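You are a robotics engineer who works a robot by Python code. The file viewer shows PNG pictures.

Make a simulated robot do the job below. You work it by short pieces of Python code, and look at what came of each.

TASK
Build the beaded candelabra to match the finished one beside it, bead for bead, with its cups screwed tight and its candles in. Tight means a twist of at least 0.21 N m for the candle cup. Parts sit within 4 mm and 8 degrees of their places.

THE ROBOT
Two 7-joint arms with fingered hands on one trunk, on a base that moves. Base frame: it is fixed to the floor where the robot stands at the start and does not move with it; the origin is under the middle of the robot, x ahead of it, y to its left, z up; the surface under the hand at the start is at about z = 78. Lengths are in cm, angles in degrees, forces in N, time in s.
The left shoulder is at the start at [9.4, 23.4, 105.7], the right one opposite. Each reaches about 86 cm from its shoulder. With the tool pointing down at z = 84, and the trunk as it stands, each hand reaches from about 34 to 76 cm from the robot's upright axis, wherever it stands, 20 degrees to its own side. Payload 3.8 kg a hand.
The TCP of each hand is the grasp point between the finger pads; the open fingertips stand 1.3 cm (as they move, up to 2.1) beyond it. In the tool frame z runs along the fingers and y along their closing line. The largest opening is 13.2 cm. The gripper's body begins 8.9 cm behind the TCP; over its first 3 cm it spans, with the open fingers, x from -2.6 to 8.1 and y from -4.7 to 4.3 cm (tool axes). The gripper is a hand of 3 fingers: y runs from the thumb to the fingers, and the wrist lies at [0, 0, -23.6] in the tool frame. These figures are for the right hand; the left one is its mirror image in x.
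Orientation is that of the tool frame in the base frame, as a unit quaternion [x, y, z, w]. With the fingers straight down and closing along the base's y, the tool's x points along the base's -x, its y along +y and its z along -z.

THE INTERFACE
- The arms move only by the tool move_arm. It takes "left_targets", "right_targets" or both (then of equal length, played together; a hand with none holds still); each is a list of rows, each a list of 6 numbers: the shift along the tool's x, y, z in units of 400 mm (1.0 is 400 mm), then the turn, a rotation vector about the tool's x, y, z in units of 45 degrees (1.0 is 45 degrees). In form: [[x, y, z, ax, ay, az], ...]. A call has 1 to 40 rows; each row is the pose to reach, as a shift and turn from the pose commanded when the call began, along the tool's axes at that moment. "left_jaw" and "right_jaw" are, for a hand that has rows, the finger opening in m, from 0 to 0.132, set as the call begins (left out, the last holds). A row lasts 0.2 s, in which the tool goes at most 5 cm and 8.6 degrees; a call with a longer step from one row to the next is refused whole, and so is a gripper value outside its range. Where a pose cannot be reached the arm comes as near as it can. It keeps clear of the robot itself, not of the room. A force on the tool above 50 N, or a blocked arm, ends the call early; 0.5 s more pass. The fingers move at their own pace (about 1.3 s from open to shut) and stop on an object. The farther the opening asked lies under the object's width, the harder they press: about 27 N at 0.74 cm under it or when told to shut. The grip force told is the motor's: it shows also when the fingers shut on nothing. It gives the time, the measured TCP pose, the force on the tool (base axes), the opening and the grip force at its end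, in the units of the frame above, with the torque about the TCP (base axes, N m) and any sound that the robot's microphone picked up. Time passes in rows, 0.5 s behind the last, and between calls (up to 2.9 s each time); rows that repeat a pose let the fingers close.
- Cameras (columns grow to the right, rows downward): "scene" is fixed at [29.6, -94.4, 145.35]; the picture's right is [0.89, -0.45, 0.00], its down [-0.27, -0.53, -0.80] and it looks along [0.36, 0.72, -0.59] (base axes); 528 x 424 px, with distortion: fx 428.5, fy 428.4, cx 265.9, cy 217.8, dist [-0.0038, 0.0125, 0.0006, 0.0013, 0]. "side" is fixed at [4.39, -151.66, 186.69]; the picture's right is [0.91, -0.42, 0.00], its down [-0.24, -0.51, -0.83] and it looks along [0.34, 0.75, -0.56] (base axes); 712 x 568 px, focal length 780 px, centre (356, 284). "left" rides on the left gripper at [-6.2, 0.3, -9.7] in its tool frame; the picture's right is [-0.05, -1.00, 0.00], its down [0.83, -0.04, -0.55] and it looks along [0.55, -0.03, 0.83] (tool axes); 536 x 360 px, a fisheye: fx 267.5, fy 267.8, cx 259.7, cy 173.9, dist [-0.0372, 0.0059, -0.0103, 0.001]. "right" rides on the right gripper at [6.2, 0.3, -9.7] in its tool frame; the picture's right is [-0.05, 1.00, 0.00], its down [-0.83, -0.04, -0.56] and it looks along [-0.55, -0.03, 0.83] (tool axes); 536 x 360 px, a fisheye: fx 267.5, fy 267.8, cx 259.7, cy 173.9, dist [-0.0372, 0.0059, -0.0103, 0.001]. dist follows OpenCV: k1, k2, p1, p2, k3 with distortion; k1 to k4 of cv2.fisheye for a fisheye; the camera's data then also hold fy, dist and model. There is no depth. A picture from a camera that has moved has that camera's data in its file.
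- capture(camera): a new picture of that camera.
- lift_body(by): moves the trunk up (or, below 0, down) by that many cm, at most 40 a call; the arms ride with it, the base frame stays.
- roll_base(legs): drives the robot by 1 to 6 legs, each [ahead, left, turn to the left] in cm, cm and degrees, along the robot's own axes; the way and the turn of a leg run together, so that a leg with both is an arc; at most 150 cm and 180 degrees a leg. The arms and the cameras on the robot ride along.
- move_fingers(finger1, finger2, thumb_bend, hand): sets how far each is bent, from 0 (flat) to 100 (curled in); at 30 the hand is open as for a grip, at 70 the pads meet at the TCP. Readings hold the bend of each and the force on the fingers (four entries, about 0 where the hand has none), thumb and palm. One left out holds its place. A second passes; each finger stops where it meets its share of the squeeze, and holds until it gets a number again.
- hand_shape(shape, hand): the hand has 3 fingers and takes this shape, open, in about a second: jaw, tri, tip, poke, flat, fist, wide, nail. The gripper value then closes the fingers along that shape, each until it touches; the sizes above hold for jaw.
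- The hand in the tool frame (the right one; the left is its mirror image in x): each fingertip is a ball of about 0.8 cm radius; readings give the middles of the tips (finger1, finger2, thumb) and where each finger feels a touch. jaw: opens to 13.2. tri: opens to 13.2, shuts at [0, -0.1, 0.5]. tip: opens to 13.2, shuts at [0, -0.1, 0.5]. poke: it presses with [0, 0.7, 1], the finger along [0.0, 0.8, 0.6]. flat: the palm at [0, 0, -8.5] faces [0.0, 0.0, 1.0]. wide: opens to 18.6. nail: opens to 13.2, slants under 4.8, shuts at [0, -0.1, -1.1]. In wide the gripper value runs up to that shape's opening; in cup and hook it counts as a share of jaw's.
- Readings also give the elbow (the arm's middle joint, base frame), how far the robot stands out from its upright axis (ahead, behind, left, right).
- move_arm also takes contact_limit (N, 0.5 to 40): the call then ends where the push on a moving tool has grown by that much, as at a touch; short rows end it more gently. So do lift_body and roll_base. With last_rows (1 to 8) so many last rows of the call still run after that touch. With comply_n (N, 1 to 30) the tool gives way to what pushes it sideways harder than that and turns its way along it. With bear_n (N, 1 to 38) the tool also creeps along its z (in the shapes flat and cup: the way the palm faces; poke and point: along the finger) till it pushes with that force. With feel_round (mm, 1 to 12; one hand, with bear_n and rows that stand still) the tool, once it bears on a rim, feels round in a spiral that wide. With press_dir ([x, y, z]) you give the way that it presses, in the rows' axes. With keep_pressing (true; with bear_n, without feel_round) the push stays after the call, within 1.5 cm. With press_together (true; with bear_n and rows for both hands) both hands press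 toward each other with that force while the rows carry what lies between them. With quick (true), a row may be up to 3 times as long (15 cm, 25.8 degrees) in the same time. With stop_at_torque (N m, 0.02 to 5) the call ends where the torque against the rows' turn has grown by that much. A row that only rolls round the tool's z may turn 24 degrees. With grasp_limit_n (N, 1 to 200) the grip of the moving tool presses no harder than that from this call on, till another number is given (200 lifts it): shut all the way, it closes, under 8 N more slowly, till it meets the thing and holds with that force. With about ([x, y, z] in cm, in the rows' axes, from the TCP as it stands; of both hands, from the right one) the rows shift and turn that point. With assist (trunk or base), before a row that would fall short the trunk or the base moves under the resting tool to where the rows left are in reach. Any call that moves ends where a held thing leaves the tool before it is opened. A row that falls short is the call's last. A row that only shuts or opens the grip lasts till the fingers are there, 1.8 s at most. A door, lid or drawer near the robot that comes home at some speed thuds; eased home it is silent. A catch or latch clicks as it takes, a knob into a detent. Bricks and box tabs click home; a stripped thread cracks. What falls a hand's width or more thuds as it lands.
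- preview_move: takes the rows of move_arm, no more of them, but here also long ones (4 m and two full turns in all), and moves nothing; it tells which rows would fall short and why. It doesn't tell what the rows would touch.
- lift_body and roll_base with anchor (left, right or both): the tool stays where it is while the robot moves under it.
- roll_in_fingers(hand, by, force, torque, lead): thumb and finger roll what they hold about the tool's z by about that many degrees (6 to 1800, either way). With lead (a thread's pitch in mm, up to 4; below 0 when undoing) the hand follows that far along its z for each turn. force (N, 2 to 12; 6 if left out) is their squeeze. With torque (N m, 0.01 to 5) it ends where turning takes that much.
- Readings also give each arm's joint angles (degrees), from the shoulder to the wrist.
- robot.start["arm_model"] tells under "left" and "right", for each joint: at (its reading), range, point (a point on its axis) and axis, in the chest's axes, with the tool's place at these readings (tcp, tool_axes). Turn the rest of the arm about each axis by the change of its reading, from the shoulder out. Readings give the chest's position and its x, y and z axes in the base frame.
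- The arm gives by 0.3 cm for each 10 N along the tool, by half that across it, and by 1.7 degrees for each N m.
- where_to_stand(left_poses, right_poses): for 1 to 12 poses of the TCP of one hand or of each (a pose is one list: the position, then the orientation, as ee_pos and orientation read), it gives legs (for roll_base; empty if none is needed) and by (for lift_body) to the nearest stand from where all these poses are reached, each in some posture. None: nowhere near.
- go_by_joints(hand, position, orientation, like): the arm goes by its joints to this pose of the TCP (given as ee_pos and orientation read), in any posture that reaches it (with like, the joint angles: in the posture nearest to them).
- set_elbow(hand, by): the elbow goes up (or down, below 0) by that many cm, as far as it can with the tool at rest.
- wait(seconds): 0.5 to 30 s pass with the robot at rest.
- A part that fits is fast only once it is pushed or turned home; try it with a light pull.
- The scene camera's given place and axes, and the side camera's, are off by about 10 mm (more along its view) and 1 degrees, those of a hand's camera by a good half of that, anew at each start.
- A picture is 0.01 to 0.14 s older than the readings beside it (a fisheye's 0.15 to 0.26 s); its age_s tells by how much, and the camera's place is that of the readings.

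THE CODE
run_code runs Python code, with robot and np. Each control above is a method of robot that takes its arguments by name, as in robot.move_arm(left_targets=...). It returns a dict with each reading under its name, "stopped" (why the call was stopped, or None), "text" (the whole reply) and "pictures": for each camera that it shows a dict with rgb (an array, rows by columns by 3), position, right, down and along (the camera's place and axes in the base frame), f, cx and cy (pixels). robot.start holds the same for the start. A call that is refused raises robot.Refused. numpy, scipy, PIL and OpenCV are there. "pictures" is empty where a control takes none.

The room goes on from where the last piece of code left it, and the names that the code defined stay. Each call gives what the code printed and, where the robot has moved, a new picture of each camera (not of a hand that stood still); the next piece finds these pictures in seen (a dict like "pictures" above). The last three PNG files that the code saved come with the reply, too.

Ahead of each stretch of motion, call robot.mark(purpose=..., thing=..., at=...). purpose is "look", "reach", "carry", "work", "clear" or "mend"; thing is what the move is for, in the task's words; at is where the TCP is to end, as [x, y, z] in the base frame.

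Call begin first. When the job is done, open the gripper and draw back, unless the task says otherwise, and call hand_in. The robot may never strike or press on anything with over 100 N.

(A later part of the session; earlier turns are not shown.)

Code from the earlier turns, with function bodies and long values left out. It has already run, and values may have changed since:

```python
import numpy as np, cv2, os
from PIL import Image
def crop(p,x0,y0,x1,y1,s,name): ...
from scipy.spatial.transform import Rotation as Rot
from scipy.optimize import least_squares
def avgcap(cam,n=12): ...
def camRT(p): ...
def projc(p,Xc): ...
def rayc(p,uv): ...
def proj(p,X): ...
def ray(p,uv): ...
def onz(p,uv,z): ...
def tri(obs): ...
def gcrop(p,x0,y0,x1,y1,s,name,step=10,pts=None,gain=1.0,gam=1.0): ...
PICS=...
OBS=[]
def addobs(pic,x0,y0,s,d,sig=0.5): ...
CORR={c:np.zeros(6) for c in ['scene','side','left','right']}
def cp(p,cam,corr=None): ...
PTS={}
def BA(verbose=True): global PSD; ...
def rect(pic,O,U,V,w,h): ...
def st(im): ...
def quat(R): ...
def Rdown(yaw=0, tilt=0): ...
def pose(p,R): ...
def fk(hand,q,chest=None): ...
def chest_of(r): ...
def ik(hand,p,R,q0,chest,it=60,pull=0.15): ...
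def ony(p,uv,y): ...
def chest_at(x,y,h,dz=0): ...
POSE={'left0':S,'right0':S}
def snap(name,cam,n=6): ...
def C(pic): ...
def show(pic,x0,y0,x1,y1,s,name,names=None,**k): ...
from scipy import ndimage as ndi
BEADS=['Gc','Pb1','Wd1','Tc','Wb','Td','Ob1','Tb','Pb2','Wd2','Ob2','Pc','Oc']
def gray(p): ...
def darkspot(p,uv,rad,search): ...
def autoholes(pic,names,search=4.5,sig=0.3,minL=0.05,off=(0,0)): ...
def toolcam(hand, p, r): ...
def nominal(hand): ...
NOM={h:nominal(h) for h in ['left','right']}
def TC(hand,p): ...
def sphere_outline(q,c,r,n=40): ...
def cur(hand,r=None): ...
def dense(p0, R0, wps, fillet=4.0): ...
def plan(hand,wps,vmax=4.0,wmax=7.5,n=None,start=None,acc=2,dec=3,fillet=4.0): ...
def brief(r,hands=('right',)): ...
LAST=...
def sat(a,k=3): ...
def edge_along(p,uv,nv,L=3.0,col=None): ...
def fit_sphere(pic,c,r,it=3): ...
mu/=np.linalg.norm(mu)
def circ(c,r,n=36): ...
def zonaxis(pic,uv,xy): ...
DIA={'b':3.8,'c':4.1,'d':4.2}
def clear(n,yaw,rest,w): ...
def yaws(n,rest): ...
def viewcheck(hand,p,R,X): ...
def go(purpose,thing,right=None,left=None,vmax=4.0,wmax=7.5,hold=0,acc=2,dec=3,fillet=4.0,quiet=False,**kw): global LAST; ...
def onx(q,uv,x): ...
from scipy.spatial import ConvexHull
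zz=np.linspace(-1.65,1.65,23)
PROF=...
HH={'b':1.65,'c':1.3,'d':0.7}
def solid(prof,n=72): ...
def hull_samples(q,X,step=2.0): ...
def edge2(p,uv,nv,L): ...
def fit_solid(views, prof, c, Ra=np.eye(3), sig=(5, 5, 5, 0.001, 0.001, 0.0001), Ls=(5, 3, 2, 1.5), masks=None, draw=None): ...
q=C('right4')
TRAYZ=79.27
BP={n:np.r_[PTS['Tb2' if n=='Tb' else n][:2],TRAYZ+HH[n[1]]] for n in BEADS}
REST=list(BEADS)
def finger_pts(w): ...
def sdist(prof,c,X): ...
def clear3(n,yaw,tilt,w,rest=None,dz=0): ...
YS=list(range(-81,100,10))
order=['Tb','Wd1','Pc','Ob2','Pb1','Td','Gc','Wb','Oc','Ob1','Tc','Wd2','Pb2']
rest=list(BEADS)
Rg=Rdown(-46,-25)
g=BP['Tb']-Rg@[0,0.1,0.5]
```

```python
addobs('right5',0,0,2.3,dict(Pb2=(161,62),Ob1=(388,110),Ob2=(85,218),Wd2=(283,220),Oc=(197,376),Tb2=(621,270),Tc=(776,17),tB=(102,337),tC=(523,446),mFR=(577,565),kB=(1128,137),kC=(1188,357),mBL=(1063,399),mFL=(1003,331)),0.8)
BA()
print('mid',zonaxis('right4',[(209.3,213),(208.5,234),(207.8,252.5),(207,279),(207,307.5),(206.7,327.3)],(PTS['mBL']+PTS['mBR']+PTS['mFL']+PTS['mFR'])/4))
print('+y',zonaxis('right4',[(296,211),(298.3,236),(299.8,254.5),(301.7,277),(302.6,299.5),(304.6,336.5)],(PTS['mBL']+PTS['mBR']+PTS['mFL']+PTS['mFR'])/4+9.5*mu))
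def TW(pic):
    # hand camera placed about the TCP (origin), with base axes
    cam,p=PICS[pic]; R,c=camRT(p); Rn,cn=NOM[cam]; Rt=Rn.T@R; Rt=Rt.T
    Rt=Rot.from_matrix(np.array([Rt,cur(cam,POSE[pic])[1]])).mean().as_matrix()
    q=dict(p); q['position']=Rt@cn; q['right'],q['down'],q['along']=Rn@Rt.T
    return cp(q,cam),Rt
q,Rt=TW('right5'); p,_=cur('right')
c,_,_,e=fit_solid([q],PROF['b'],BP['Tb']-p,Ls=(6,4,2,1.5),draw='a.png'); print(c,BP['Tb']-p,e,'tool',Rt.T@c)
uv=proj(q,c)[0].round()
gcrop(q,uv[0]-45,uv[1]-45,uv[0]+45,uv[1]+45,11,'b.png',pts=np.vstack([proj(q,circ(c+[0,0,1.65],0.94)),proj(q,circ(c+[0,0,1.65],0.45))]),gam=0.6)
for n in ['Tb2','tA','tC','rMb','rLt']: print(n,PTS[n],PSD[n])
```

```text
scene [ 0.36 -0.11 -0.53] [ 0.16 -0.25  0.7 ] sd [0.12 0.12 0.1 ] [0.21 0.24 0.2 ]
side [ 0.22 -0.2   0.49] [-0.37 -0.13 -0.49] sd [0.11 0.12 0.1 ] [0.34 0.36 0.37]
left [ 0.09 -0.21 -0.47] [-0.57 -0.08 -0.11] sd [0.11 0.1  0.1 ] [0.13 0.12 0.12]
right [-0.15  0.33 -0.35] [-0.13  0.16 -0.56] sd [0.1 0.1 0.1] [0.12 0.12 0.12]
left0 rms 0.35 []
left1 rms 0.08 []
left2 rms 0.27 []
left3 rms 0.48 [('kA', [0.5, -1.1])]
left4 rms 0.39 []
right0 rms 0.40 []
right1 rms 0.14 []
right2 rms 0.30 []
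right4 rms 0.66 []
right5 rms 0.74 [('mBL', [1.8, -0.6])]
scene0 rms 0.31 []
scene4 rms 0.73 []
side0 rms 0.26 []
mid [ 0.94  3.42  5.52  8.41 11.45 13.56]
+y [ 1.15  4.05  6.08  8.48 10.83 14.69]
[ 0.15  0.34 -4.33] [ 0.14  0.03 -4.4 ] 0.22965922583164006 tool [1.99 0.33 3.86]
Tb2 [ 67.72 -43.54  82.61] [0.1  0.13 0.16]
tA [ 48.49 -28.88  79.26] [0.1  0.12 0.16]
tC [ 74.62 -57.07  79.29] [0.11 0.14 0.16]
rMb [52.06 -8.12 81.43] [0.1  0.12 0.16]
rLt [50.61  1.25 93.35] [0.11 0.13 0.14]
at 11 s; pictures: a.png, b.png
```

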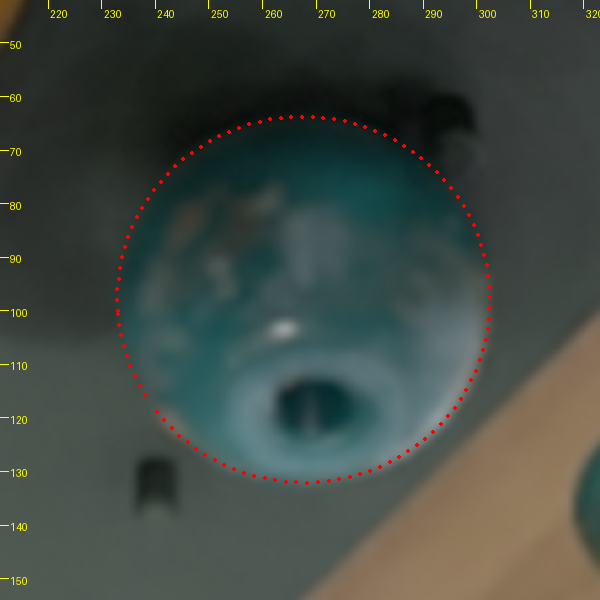

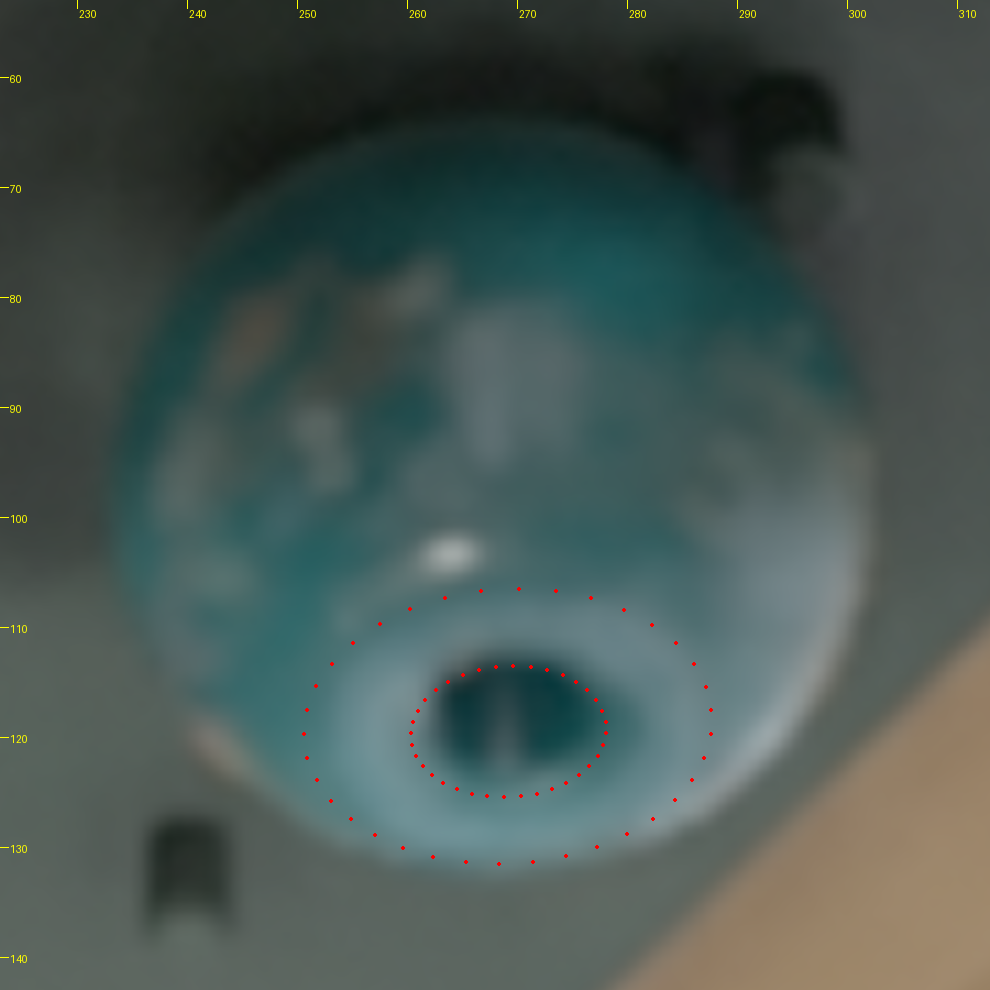

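```python
zz=np.linspace(-1.7,1.7,23); PROF['b']=np.c_[np.sqrt(1.9**2-zz**2),zz]; HH={'b':1.7,'c':1.3,'d':0.75}
PROF['d']=np.array([(1.0,-0.75),(1.9,-0.55),(2.1,-0.38),(2.1,0.38),(1.9,0.55),(1.0,0.75)])
BP={n:np.r_[PTS['Tb2' if n=='Tb' else n][:2],TRAYZ+HH[n[1]]] for n in BEADS}
def still(hand,purpose,thing,n=1,quiet=False,**kw):
    global LAST
    robot.mark(purpose=purpose,thing=thing,at=list(map(float,cur(hand)[0])))
    LAST=robot.move_arm(**{hand+'_targets':[[0]*6]*n},**kw)
    if not quiet: brief(LAST,[hand]); print('  tips',LAST[hand+'_fingertips'],'ff',LAST[hand+'_finger forces'])
    return LAST
p,R=cur('right'); d=c-Rt@[0,0.1,0.5]; print(d)
go('reach','teal ball bead',right=[(p+[d[0],d[1],-1.2],None,1.0),(p+d,Rg)],vmax=1.6,acc=1,dec=2)
snap('tmp','right'); q,Rt=TW('tmp')
c,_,_,e=fit_solid([q],PROF['b'],Rt@[0,0.1,0.5],Ls=(6,4,2,1.5),draw='a.png'); print(e,'tool',Rt.T@c)
```

```text
[-0.07  0.42 -3.88]
t 12.9 stopped: None
right [67.41, -43.41, 81.53] yaw -46.2 z [0.288, -0.306, -0.908] F [0.2, 0.2, -0.4] T [0.0, 0.01, -0.04] w 4.83 g 0.0 q [75.3, 68.3, -50.0, 110.9, 54.8, -97.3, 11.0]
["right joints allow a turn about the tool's z of: [180.0, -190.0]"]
  right rows 4 err [-0.06  0.07  0.09]
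0.24580038545970945 tool [0.   0.13 0.45]
at 13 s; pictures: scene, right, side, a.png
```

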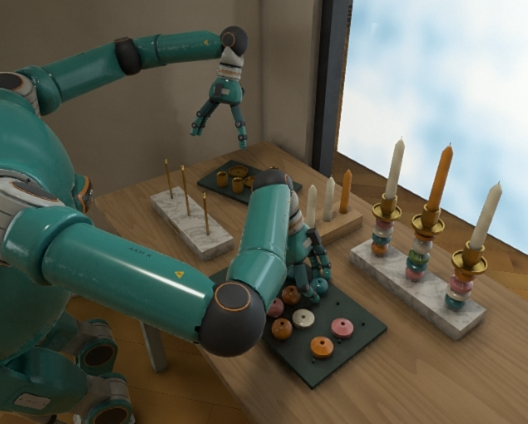

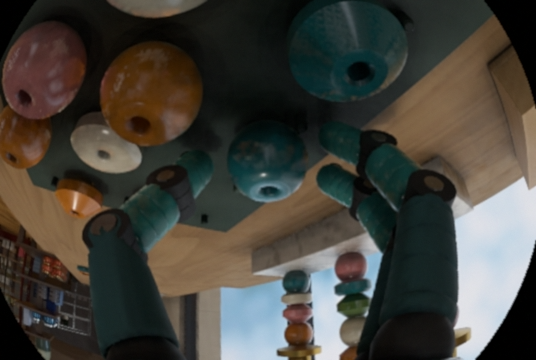

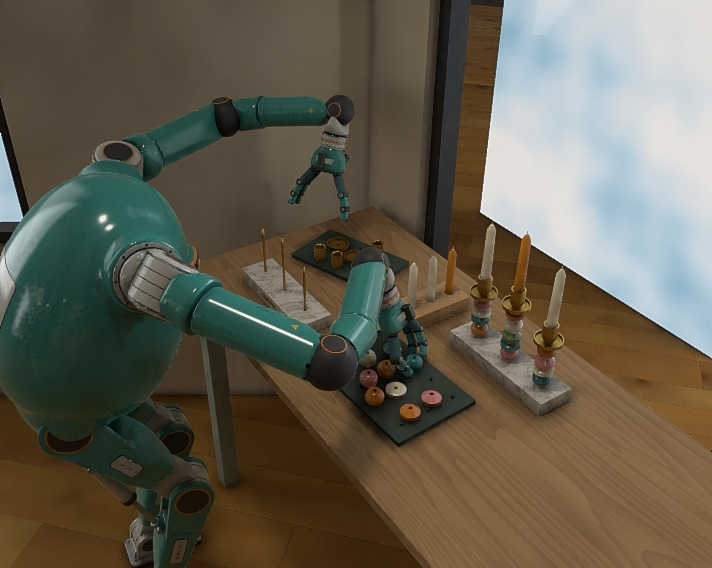

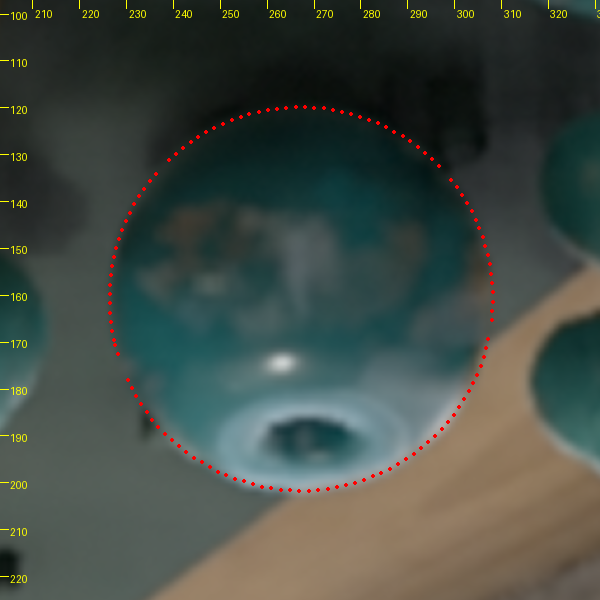

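```python
PICS['pre']=PICS['tmp']; POSE['pre']=POSE['tmp']
still('right','reach','teal ball bead',right_jaw=0.0,grasp_limit_n=15)
snap('tmp','right')
def fmask(q,Rt,tips):
    m=np.zeros(q['rgb'].shape[:2],np.uint8)
    for t in tips:
        t=np.array(t); sg=np.sign(t[1])
        for f in np.linspace(0,1.3,6):
            o=sphere_outline(q,Rt@(t+f*np.array([0,sg*1.4,-1.7])),0.95+0.15*f); cv2.fillPoly(m,[o.round().astype(np.int32)],1)
    return m
def inhand(pic,kind,c0=(0,0.1,0.5),draw='a.png',Ls=(5,3,2,1.5),sig=(1,1,1,1e-3,1e-3,1e-4)):
    q,Rt=TW(pic); h=PICS[pic][0]; m=fmask(q,Rt,POSE[pic][h+'_fingertips'])
    c,Ra,_,e=fit_solid([q],PROF[kind],Rt@np.array(c0),Ls=Ls,masks=[m],sig=sig)
    uv=proj(q,c)[0].round(); pts=[hull_samples(q,solid(PROF[kind])@Ra.T+c,4)[1]]
    if kind in HH: pts+=[proj(q,circ([0,0,HH[kind]],0.85)@Ra.T+c),proj(q,circ([0,0,HH[kind]],0.45,18)@Ra.T+c)]
    im=gcrop(q,uv[0]-66,uv[1]-60,uv[0]+66,uv[1]+60,5,draw,pts=np.vstack(pts),gam=0.65)
    print(pic,'centre from TCP',c,'tool',Rt.T@c,'res %.2f'%e); return c,Rt,im
_,_,i1=inhand('pre','b',draw=None); c,Rt,i2=inhand('tmp','b',draw=None)
Image.fromarray(np.hstack([i1,i2])).save('a.png')
```

```text
t 14.4 stopped: None
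right [67.54, -43.36, 81.5] yaw -46.2 z [0.291, -0.303, -0.907] F [1.5, 1.3, 1.1] T [0.05, -0.03, -0.05] w 2.94 g 14.2 q [75.3, 68.3, -50.0, 110.8, 54.8, -97.3, 11.1]
["right joints allow a turn about the tool's z of: [180.0, -190.0]"]
  tips [[1.17, 2.27, 0.52], [-1.24, 2.22, 0.5], [-0.05, -2.26, 0.42]] ff [6.5, 6.3, 0.0, 0.0, 10.2, 0.0]
pre centre from TCP [ 0.23 -0.05 -0.41] tool [0.   0.13 0.45] res 0.25
tmp centre from TCP [ 0.22  0.   -0.41] tool [0.03 0.17 0.43] res 0.12
at 14 s; pictures: scene, right, side, a.png
```

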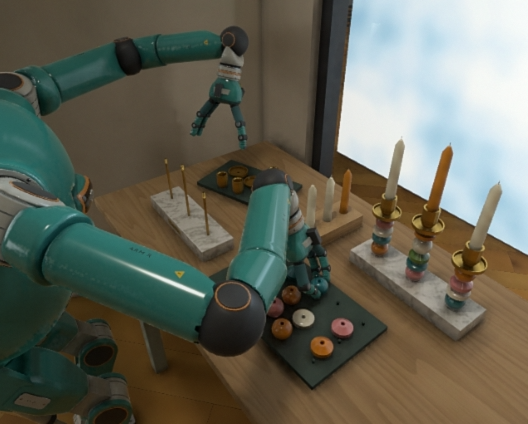

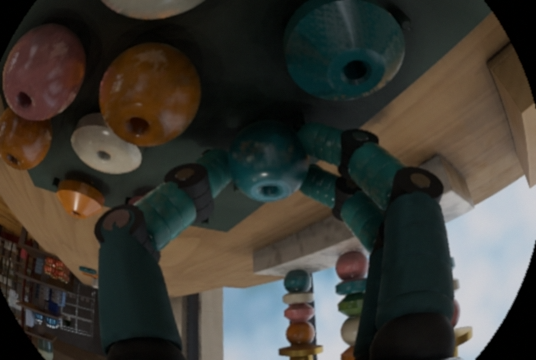

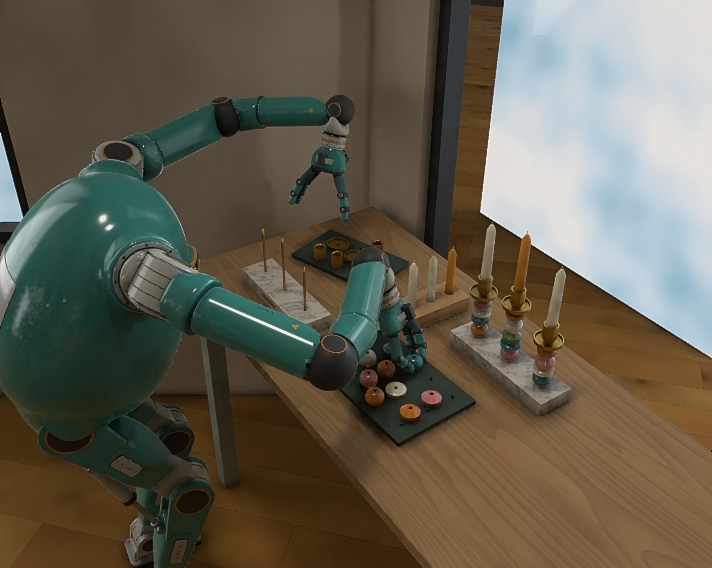

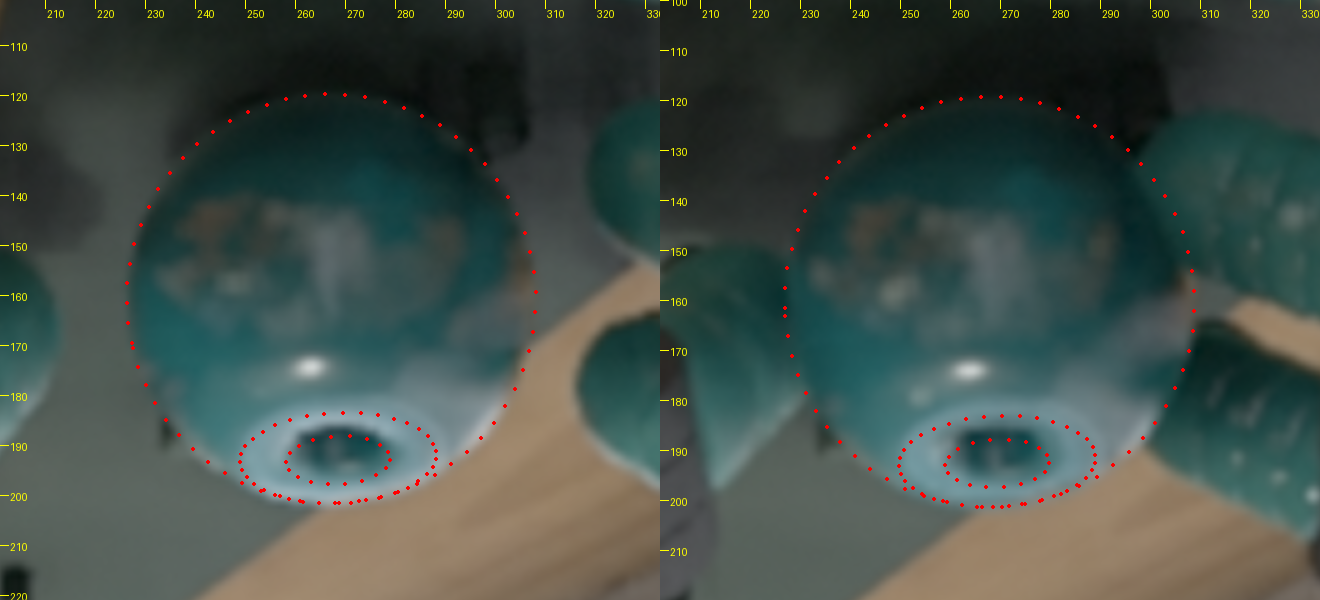

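```python
ROD={'L':PTS['rLt'].copy(),'M':PTS['rMt'].copy(),'R':PTS['rRt'].copy()}; print(ROD)
ct=Rt.T@c
def carry(thing,rod,R,ct,half,gap=1.5,hand='right',lift=7,zt=None):
    p,R0=cur(hand); tgt=ROD[rod]+[0,0,half+gap]-R@ct
    zt=zt or max(tgt[2]+2.5,ROD['M'][2]+half+2.5 if rod=='L' else 0)
    d=tgt-p; d[2]=0; L=np.linalg.norm(d); u=d/L
    w1=p+[0,0,lift]; w2=np.r_[(tgt-u*min(16,L*0.6))[:2],zt+0.5]; w3=np.r_[tgt[:2],zt]
    return go('carry',thing,**{hand:[(w1,R0,4.0),(w2,None,8.0),(w3,R,3.0),(tgt,R)]})
RP=Rdown(9,-25)
carry('teal ball bead','L',RP,ct,1.7)
REST.remove('Tb')
snap('hr','right'); snap('hl','left')
c,Rt,i1=inhand('hr','b',ct,draw=None)
q=C('hr'); uv=proj(q,ROD['L'])[0].round(); i2=gcrop(q,uv[0]-30,uv[1]-40,uv[0]+30,uv[1]+20,10,None,pts=proj(q,circ(ROD['L'],0.28,12)),gam=0.7)
Image.fromarray(np.hstack([i1,i2])).save('a.png')
q=C('hl'); uv=proj(q,ROD['L'])[0].round(); gcrop(q,uv[0]-50,uv[1]-30,uv[0]+50,uv[1]+70,9,'b.png',pts=proj(q,circ(ROD['L'],0.28,12)),gam=0.7)
```

```text
{'L': array([50.61,  1.25, 93.35]), 'M': array([52.07, -8.14, 95.94]), 'R': array([ 53.54, -17.6 ,  93.4 ])}
t 18.3 stopped: None
right [50.24, 1.05, 97.01] yaw 9.1 z [0.42, 0.065, -0.905] F [-0.3, -0.6, 0.6] T [0.0, 0.01, -0.02] w 2.91 g 10.3 q [131.7, 21.4, -73.7, 110.4, 82.2, -93.5, 18.1]
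["right joints allow a turn about the tool's z of: [160.0, -190.0]"]
  right rows 17 err [-0.24 -0.01  0.05]
hr centre from TCP [ 0.14  0.11 -0.42] tool [0.04 0.09 0.45] res 0.22
at 18 s; pictures: scene, right, side, a.png, b.png
```

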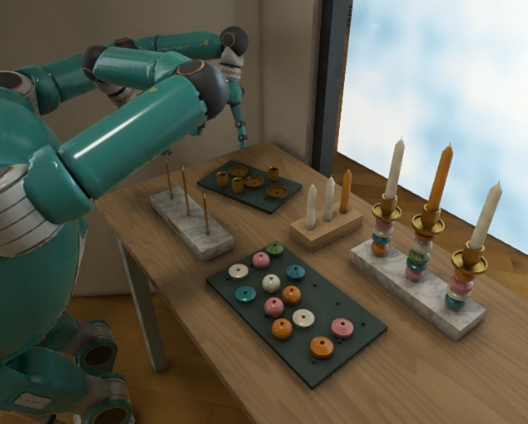

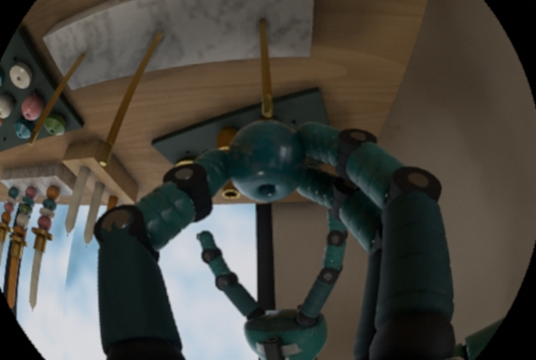

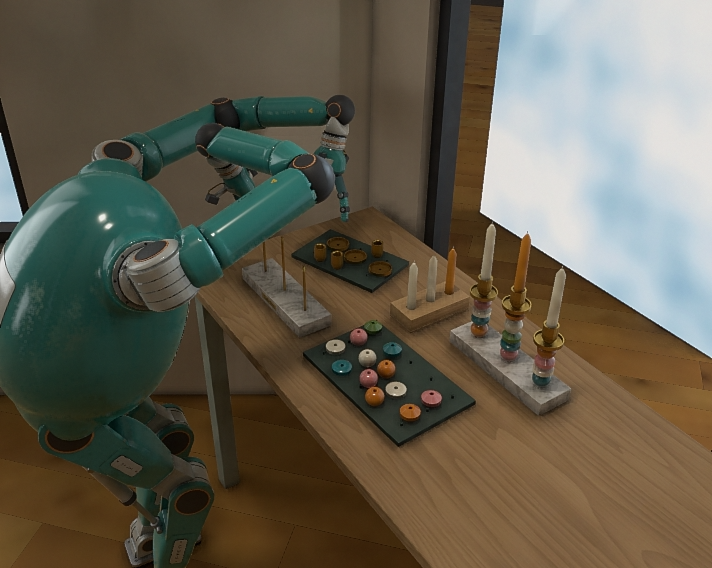

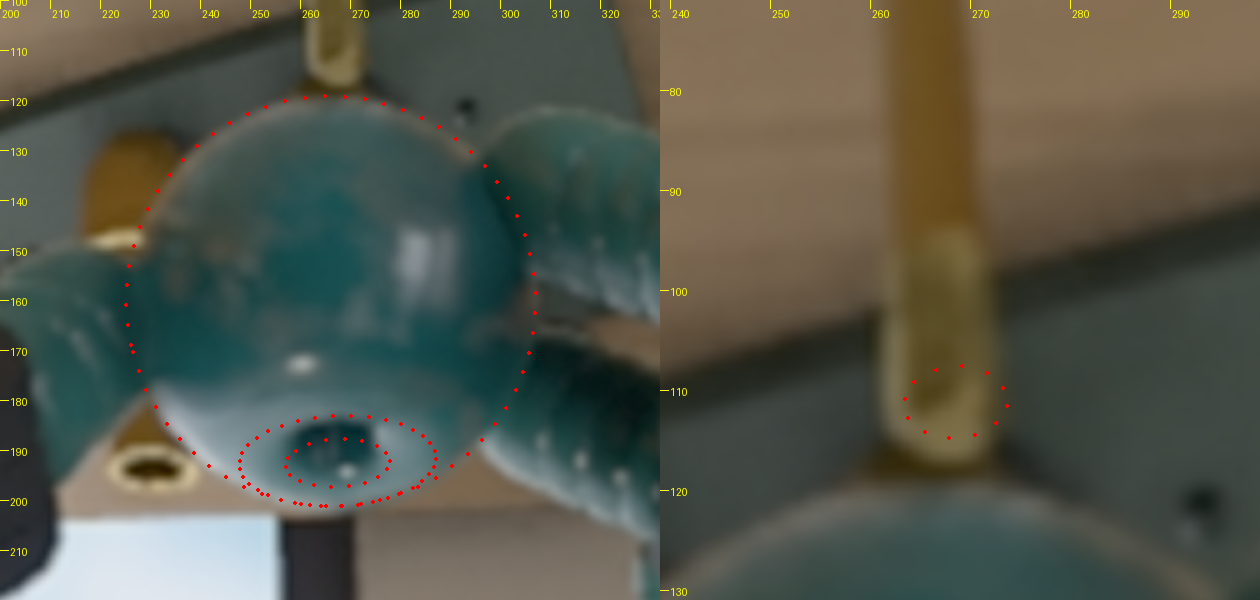

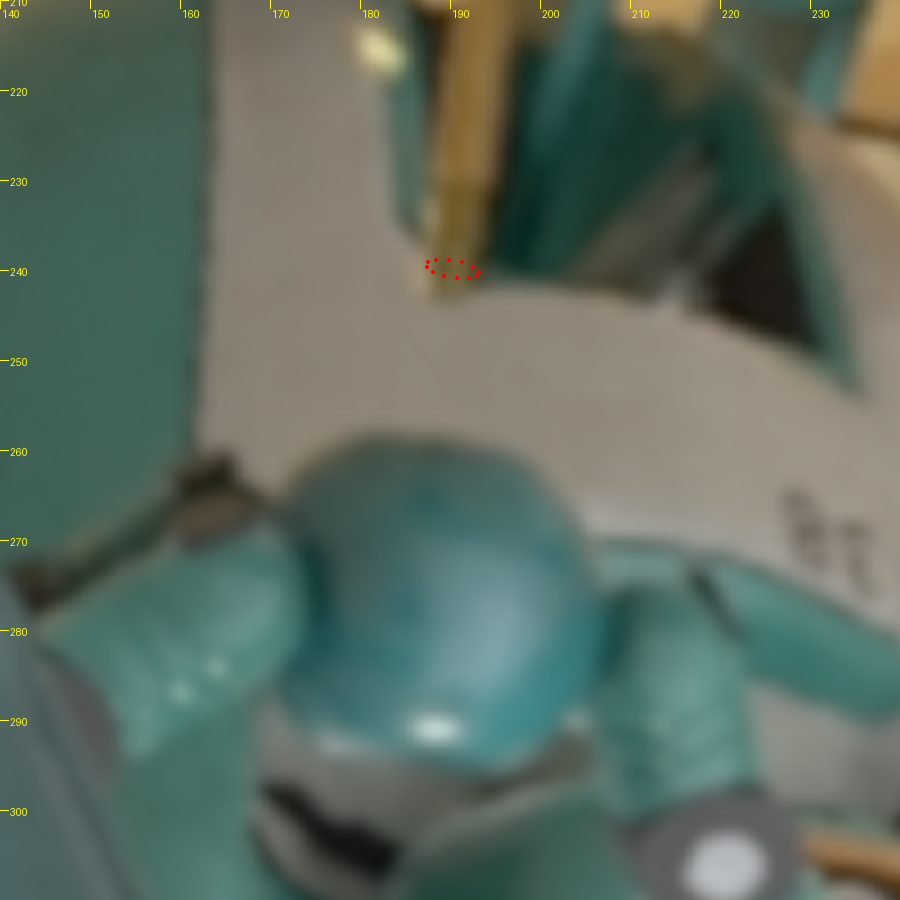

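```python
RODPROF=np.array([(0.26,-6.0),(0.28,-0.12),(0.2,0.0)])
HOLE={'b':(0.45,1.61),'c':(0.43,1.3),'d':(0.43,0.72)}
def shiftcam(q,e):
    R,c=camRT(q); o=dict(q); o['position']=c+e[:3]; o['right'],o['down'],o['along']=R@Rot.from_rotvec(e[3:6]).as_matrix().T; return o
def inmask(m,u):
    H,W=m.shape; return m[np.clip(u[:,1].round().astype(int),0,H-1),np.clip(u[:,0].round().astype(int),0,W-1)]
def ring_samples(q,c,Ra,r,z,side,n=14,span=70):
    # arc of a ring on the side towards (+1) or away from (-1) the camera
    v=Ra.T@(q['position']-c); a0=np.arctan2(v[1],v[0])+(np.pi if side<0 else 0); t=a0+np.radians(np.linspace(-span,span,n))
    f=lambda t:np.c_[r*np.cos(t),r*np.sin(t),z+0*t]@Ra.T+c
    X=f(t); u=proj(q,X); tg=proj(q,f(t+1e-3))-u; nv=np.c_[tg[:,1],-tg[:,0]]; nv/=np.linalg.norm(nv,axis=1)[:,None]
    return X,u,nv
def joint(views,masks,kind,c,Ra=np.eye(3),fixed=None,rings=None,tsig=0.1,camsig=0.2,Ls=(4,3,2,1.5,1.2),draw='a.png',csig=2.0,span=None):
    # fixed: (profile, position, lowest z used); rings: per view list of (r,z,side,half span)
    c=np.array(c,float); nv_=len(views); X0=solid(PROF[kind]); x=np.zeros(5+6*nv_)
    sig=np.r_[np.ones(3)*csig,tsig,tsig,np.tile(np.r_[[camsig]*3,[np.radians(0.1) if camsig>0.01 else 1e-5]*3],nv_)]
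    RA=lambda x:Rot.from_rotvec([x[3],x[4],0]).as_matrix()@Ra
    T=lambda x,X:X@RA(x).T+c+x[:3]
    Ti=lambda x,X:(X-c-x[:3])@RA(x)
    Q=lambda x,j:shiftcam(views[j],x[5+6*j:11+6*j])
    for L in Ls:
        D=[]
        for j in range(nv_):
            q=Q(x,j); H,W=q['rgb'].shape[:2]; m=masks[j] if masks[j] is not None else np.zeros((H,W),np.uint8)
            def add(Xs,u,nv,mov,keep=1,wt=1):
                t,g=edge2(q,u,nv,L); w=wt*np.minimum(g/8,1)*keep*(1-inmask(m,u))*((u[:,0]>3)&(u[:,0]<W-3)&(u[:,1]>3)&(u[:,1]<H-3))
                D.append((j,mov,Ti(x,Xs) if mov else Xs,u+t[:,None]*nv,nv,w))
            Xs,u,nv=hull_samples(q,T(x,X0)); zl=Ti(x,Xs)[:,2]; add(Xs,u,nv,True,1 if span is None else (zl>=span[0])&(zl<=span[1]))
            bm=np.zeros((H,W),np.uint8); cv2.fillPoly(bm,[u.round().astype(np.int32)],1); bm=cv2.dilate(bm,np.ones((5,5),np.uint8))
            for (r_,z_,sd_,sp_) in (rings[j] if rings and rings[j] else []):
                add(*ring_samples(q,c+x[:3],RA(x),r_,z_,sd_,span=sp_),True)
            if fixed is not None:
                Xs,u,nv=hull_samples(q,solid(fixed[0],36)+fixed[1],1.0); add(Xs,u,nv,False,(Xs[:,2]>fixed[2])*(1-inmask(bm,u)),0.8)
        def f(x):
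            qs=[Q(x,j) for j in range(nv_)]
            return np.concatenate([((proj(qs[j],T(x,X) if mov else X)-e)*nv).sum(1)*w for j,mov,X,e,nv,w in D]+[0.7*x/sig])
        def f2(x):
            r=f(x); n=len(r)-len(x); r[:n]=np.sign(r[:n])*0.4*np.sqrt(np.log1p((r[:n]/0.4)**2)); return r
        x=least_squares(f2,x,x_scale=np.minimum(sig,0.1),max_nfev=25).x
    res=f(x)[:-len(x)]; ww=np.concatenate([d[5] for d in D])>0.3
    if draw:
        ims=[]
        for j in range(nv_):
            q=Q(x,j); u=np.vstack([proj(q,T(x,X) if mov else X)[w>0.2][::1 if mov else 2] for jj,mov,X,e,nv,w in D if jj==j])
            m=((u.max(0)+u.min(0))/2).round(); hw=int(np.abs(u-m).max()*1.12)+3
            ims.append(np.array(gcrop(q,m[0]-hw,m[1]-hw,m[0]+hw,m[1]+hw,330/hw,None,pts=u,gam=0.7).resize((660,660))))
        Image.fromarray(np.hstack(ims)).save(draw)
    print('  fit: centre',c+x[:3],'axis lean (deg, x y)',np.degrees(RA(x)[:2,2]),'cam shifts',[x[5+6*j:8+6*j].round(2).tolist() for j in range(nv_)],'res %.2f'%np.median(np.abs(res[ww])))
    return c+x[:3],RA(x),x
q,Rt0=TW('pre'); joint([q],[None],'b',Rt0@[0,0.1,0.45],rings=[[HOLE['b']+(1,70)]],camsig=1e-4,draw='b.png')
def wmask(q,hand,r=None):
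    r=r or LAST; p,R=cur(hand,r); o=dict(q); o['position']=q['position']-p; return fmask(o,R,r[hand+'_fingertips'])
def overrod(kind,rod,ct,Ra=np.eye(3),**k):
    p,R=cur('right'); qr=TW('hr')[0]; qr['position']=qr['position']+p; ql=C('hl')
    return joint([qr,ql],[wmask(qr,'right'),wmask(ql,'right')],kind,p+R@ct,Ra,fixed=(RODPROF,ROD[rod],ROD[rod][2]-3),rings=[[HOLE[kind]+(1,70)],None],**k)
cb,Ra,x=overrod('b','L',ct); print('bottom hole - rod tip',cb-Ra[:,2]*1.7-ROD['L'])
```

```text
fit: centre [ 0.23 -0.04 -0.41] axis lean (deg, x y) [-0.6   0.29] cam shifts [[-0.0, -0.0, 0.0]] res 0.21
  fit: centre [50.37  1.02 96.54] axis lean (deg, x y) [-3.86 -1.88] cam shifts [[-0.0, -0.14, -0.05], [0.0, -0.02, -0.06]] res 0.22
bottom hole - rod tip [-0.12 -0.17  1.5 ]
at 18 s; pictures: b.png, a.png
```

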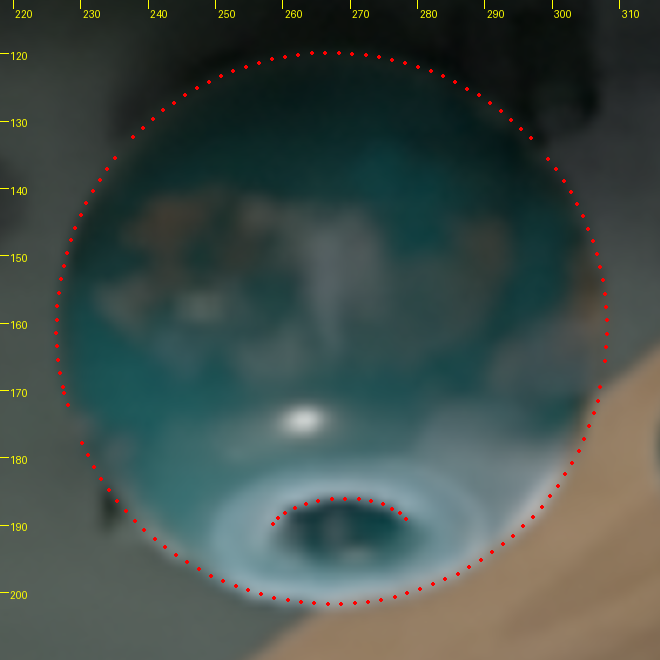

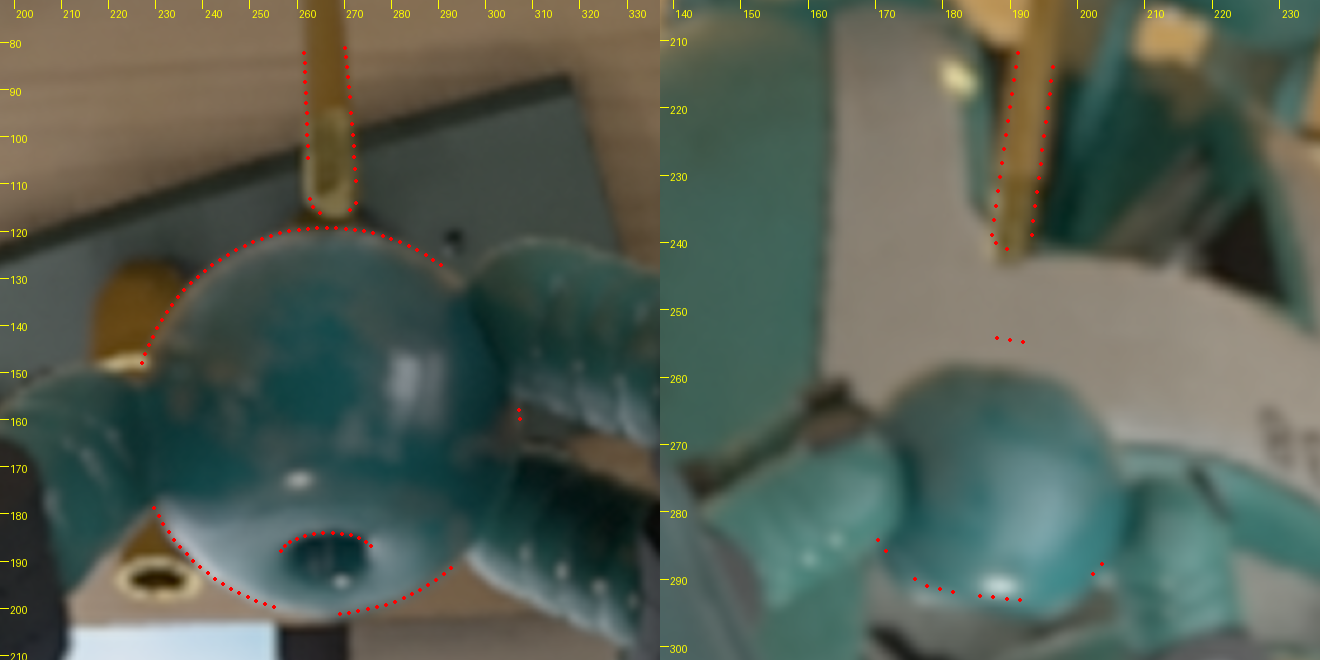

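```python
zz=np.linspace(-1.66,1.66,23); PROF['b']=np.c_[np.sqrt(1.9**2-zz**2),zz]
def fmask(q,Rt,tips,r0=0.85):
    m=np.zeros(q['rgb'].shape[:2],np.uint8)
    for t in tips:
        t=np.array(t); sg=np.sign(t[1])
        for f in np.linspace(0,1.3,6):
            o=sphere_outline(q,Rt@(t+f*np.array([0,sg*1.4,-1.7])),r0+0.15*f); cv2.fillPoly(m,[o.round().astype(np.int32)],1)
    return m
def overrod(kind,rod,ct,Ra=np.eye(3),lsh=(0,0,0),rsh=(0,0,0),dc=(0,0,0),**k):
    p,R=cur('right'); qr=TW('hr')[0]; qr['position']=qr['position']+p; ql=C('hl')
    mr=wmask(qr,'right'); o=dict(ql); o['position']=ql['position']+lsh-p-dc; ml=fmask(o,R,LAST['right_fingertips'],0.72)
    ql['position']=ql['position']+lsh; qr['position']=qr['position']+rsh+dc
    return joint([qr,ql],[mr,ml],kind,p+R@ct+dc,Ra,fixed=(RODPROF,ROD[rod],ROD[rod][2]-3),rings=[[HOLE[kind]+(1,70)],None],**k)
cb,Ra,x=overrod('b','L',ct,lsh=(0,0,-0.22),dc=(0,-0.1,0.12),Ls=(3,2.5,2,1.5,1.2)); print('bottom hole - rod tip',cb-Ra[:,2]*1.7-ROD['L'])
q=C('hl'); im=gcrop(q,160,225,220,305,12,'b.png',gam=0.8,gain=1.3)
```

```text
fit: centre [50.22  1.   96.68] axis lean (deg, x y) [-4.11 -2.06] cam shifts [[-0.13, -0.06, -0.06], [0.25, 0.07, 0.04]] res 0.21
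bottom hole - rod tip [-0.27 -0.18  1.63]
at 18 s; pictures: a.png, b.png
```

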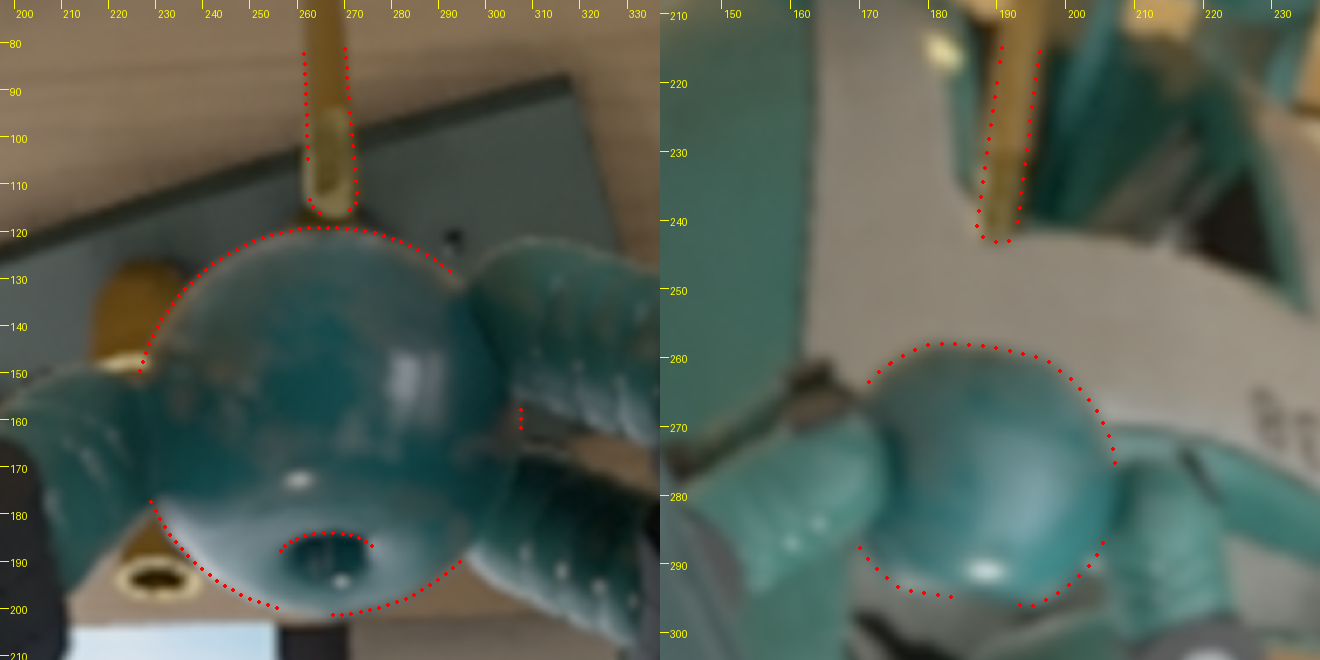

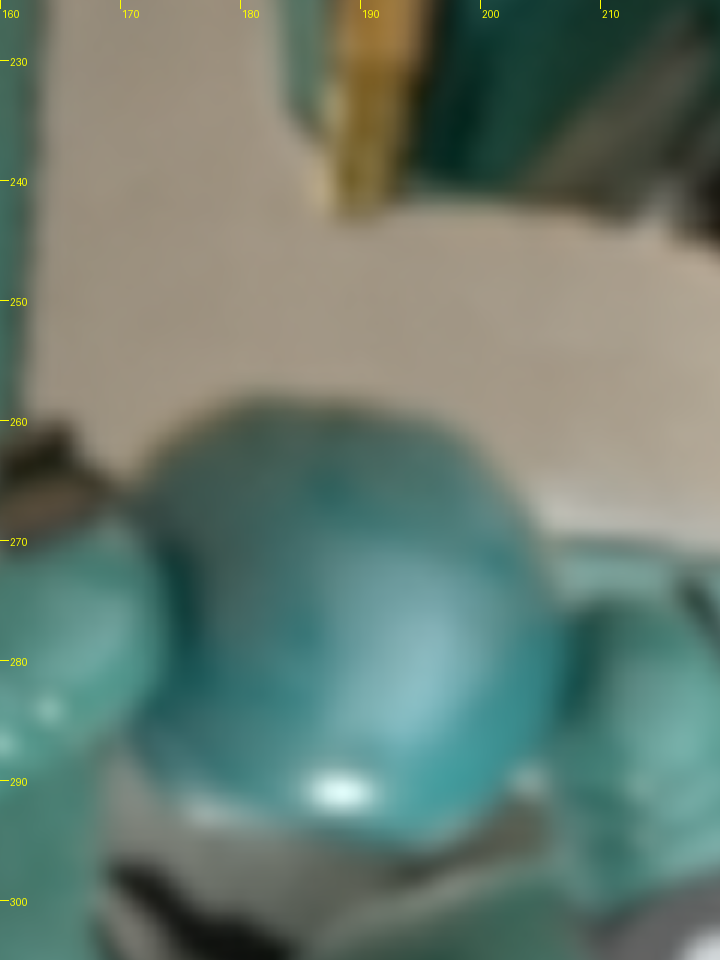

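```python
for Rb,hb in [(1.85,1.63),(1.87,1.65),(1.9,1.66)]:
    zz=np.linspace(-hb,hb,23); PROF['b']=np.c_[np.sqrt(Rb**2-zz**2),zz]; HOLE['b']=(0.45,1.61*Rb/1.9+0.01)
    q,Rt0=TW('pre'); c0,_,_=joint([q],[None],'b',Rt0@[0,0.1,0.45],rings=[[HOLE['b']+(1,70)]],camsig=1e-4,draw=None); print(Rb,'pre tool',Rt0.T@c0)
    cb,Ra,x=overrod('b','L',ct,lsh=(0,0,-0.22),dc=(-0.1,-0.1,0.12),Ls=(3,2.5,2,1.5,1.2),draw=None); print('   centre - rod tip',cb-ROD['L'])
```

```text
fit: centre [ 0.04  0.15 -0.23] axis lean (deg, x y) [-0.61  0.37] cam shifts [[0.0, -0.0, -0.0]] res 0.21
1.85 pre tool [0.17 0.13 0.17]
  fit: centre [50.09  0.97 96.74] axis lean (deg, x y) [-3.49 -1.65] cam shifts [[0.06, -0.05, -0.13], [-0.09, -0.04, 0.07]] res 0.20
   centre - rod tip [-0.51 -0.28  3.39]
  fit: centre [ 0.12  0.07 -0.3 ] axis lean (deg, x y) [-0.72  0.47] cam shifts [[0.0, -0.0, -0.0]] res 0.20
1.87 pre tool [0.1  0.13 0.29]
  fit: centre [50.2   1.   96.66] axis lean (deg, x y) [-3.7  -1.71] cam shifts [[0.06, -0.04, -0.15], [0.1, 0.02, -0.0]] res 0.22
   centre - rod tip [-0.41 -0.25  3.3 ]
  fit: centre [ 0.22 -0.04 -0.41] axis lean (deg, x y) [-0.8   0.65] cam shifts [[-0.0, -0.0, 0.0]] res 0.22
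1.9 pre tool [0.   0.13 0.45]
  fit: centre [50.21  1.   96.68] axis lean (deg, x y) [-4.28 -2.08] cam shifts [[-0.05, -0.06, -0.04], [0.25, 0.07, 0.04]] res 0.22
   centre - rod tip [-0.39 -0.25  3.33]
at 18 s; pictures: none, as the robot has not moved
```

```python
zz=np.linspace(-1.66,1.66,23); PROF['b']=np.c_[np.sqrt(1.89**2-zz**2),zz]; HOLE['b']=(0.45,1.625)
def upright(lean_deg):
    a=np.r_[np.tan(np.radians(lean_deg)),1.0]; a/=np.linalg.norm(a); v=np.cross(a,[0,0,1.]); n=np.linalg.norm(v)
    return Rot.from_rotvec(v/max(n,1e-9)*np.arcsin(n)).as_matrix()
p,R=cur('right'); R2=upright([-3.6,-1.7])@R
p2=p+R@ct+[0.40,0.25,-1.1]-R2@ct
go('carry','teal ball bead',right=[(p2,R2)],vmax=0.8,wmax=2.5,acc=1,dec=1)
snap('hr','right'); snap('hl','left')
cb,Ra,x=overrod('b','L',ct,lsh=(0,0,-0.2),dc=(-0.1,-0.1,0.12),Ls=(3,2.5,2,1.5,1.2)); print('   centre - rod tip',cb-ROD['L'])
```

```text
t 19.4 stopped: None
right [50.75, 1.25, 95.96] yaw 9.4 z [0.36, 0.042, -0.932] F [0.5, 0.0, -1.3] T [0.01, -0.03, -0.01] w 2.91 g 10.5 q [130.2, 20.6, -73.8, 106.8, 84.2, -93.1, 14.6]
["right joints allow a turn about the tool's z of: [160.0, -180.0]"]
  right rows 3 err [ 0.08 -0.06  0.04]
  fit: centre [50.47  1.29 95.48] axis lean (deg, x y) [-0.92 -1.15] cam shifts [[-0.22, 0.05, -0.22], [0.23, 0.09, 0.08]] res 0.24
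   centre - rod tip [-0.14  0.04  2.13]
at 19 s; pictures: scene, right, side, a.png
```

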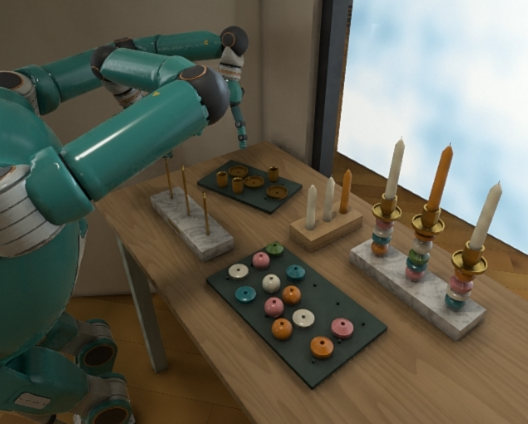

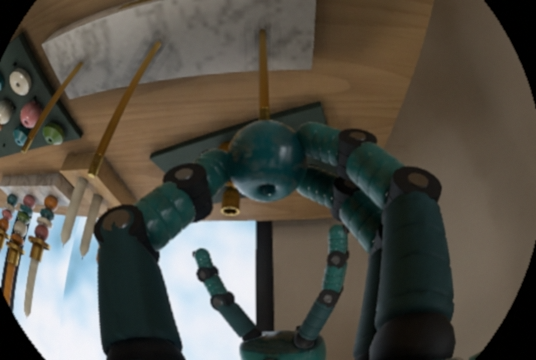

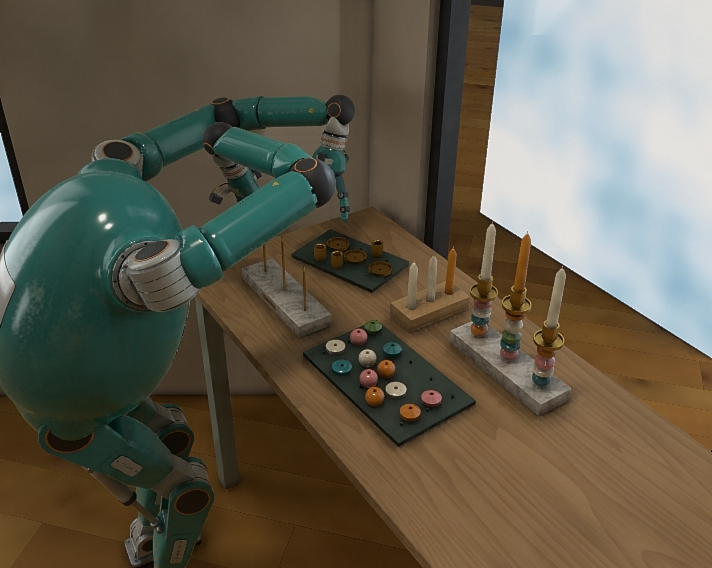

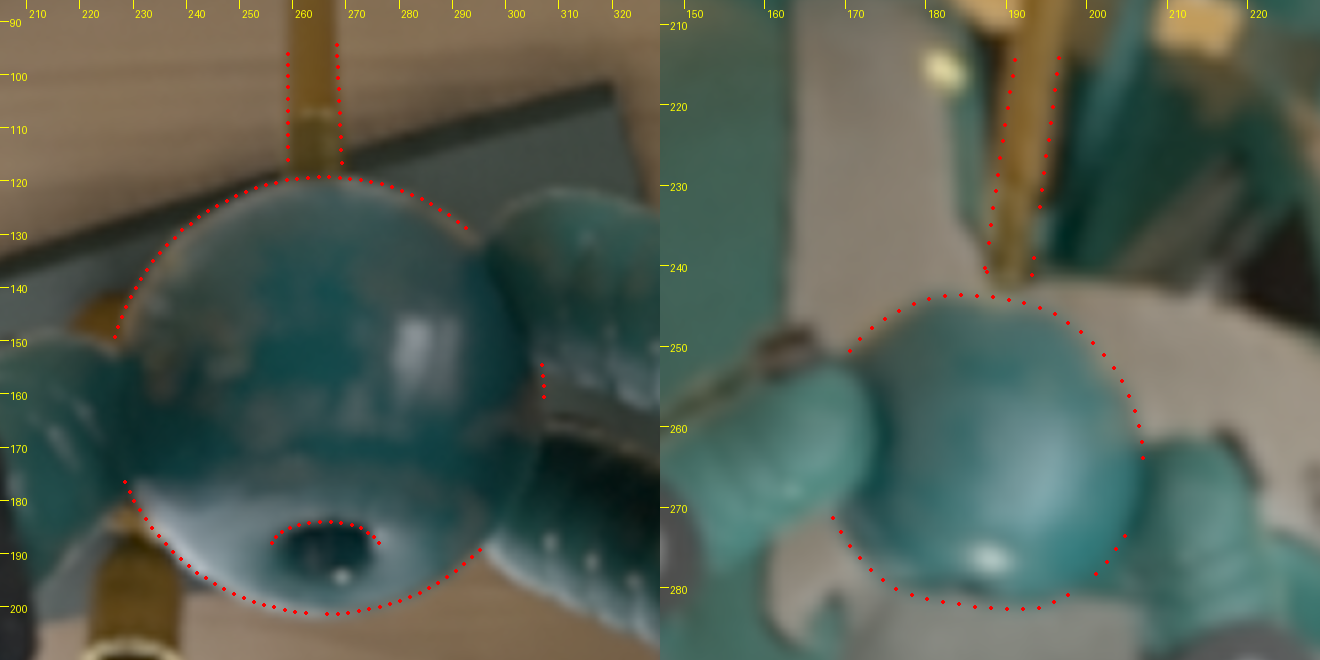

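```python
p,R=cur('right')
go('carry','teal ball bead',right=[(p+[0.02,-0.03,-0.3],None,0.2),(p+[0.02,-0.03,-3.0],None)],vmax=0.4,acc=0,dec=0,contact_limit=5)
snap('hr','right'); snap('hl','left')
i1=gcrop(C('hr'),205,85,330,210,5,None,gam=0.7); i2=gcrop(C('hl'),150,195,233.4,278.4,7.5,None,gam=0.7)
Image.fromarray(np.hstack([i1,i2])).save('a.png')
```

```text
t 21.5 stopped: None
right [50.67, 1.1, 92.93] yaw 9.4 z [0.361, 0.044, -0.931] F [-1.7, -0.6, 1.0] T [-0.02, 0.01, -0.02] w 2.91 g 14.9 q [127.5, 19.7, -76.5, 107.9, 80.7, -91.4, 16.1]
["right joints allow a turn about the tool's z of: [160.0, -190.0]"]
  right rows 8 err [-0.1  -0.12 -0.03]
at 21 s; pictures: scene, right, side, a.png
```

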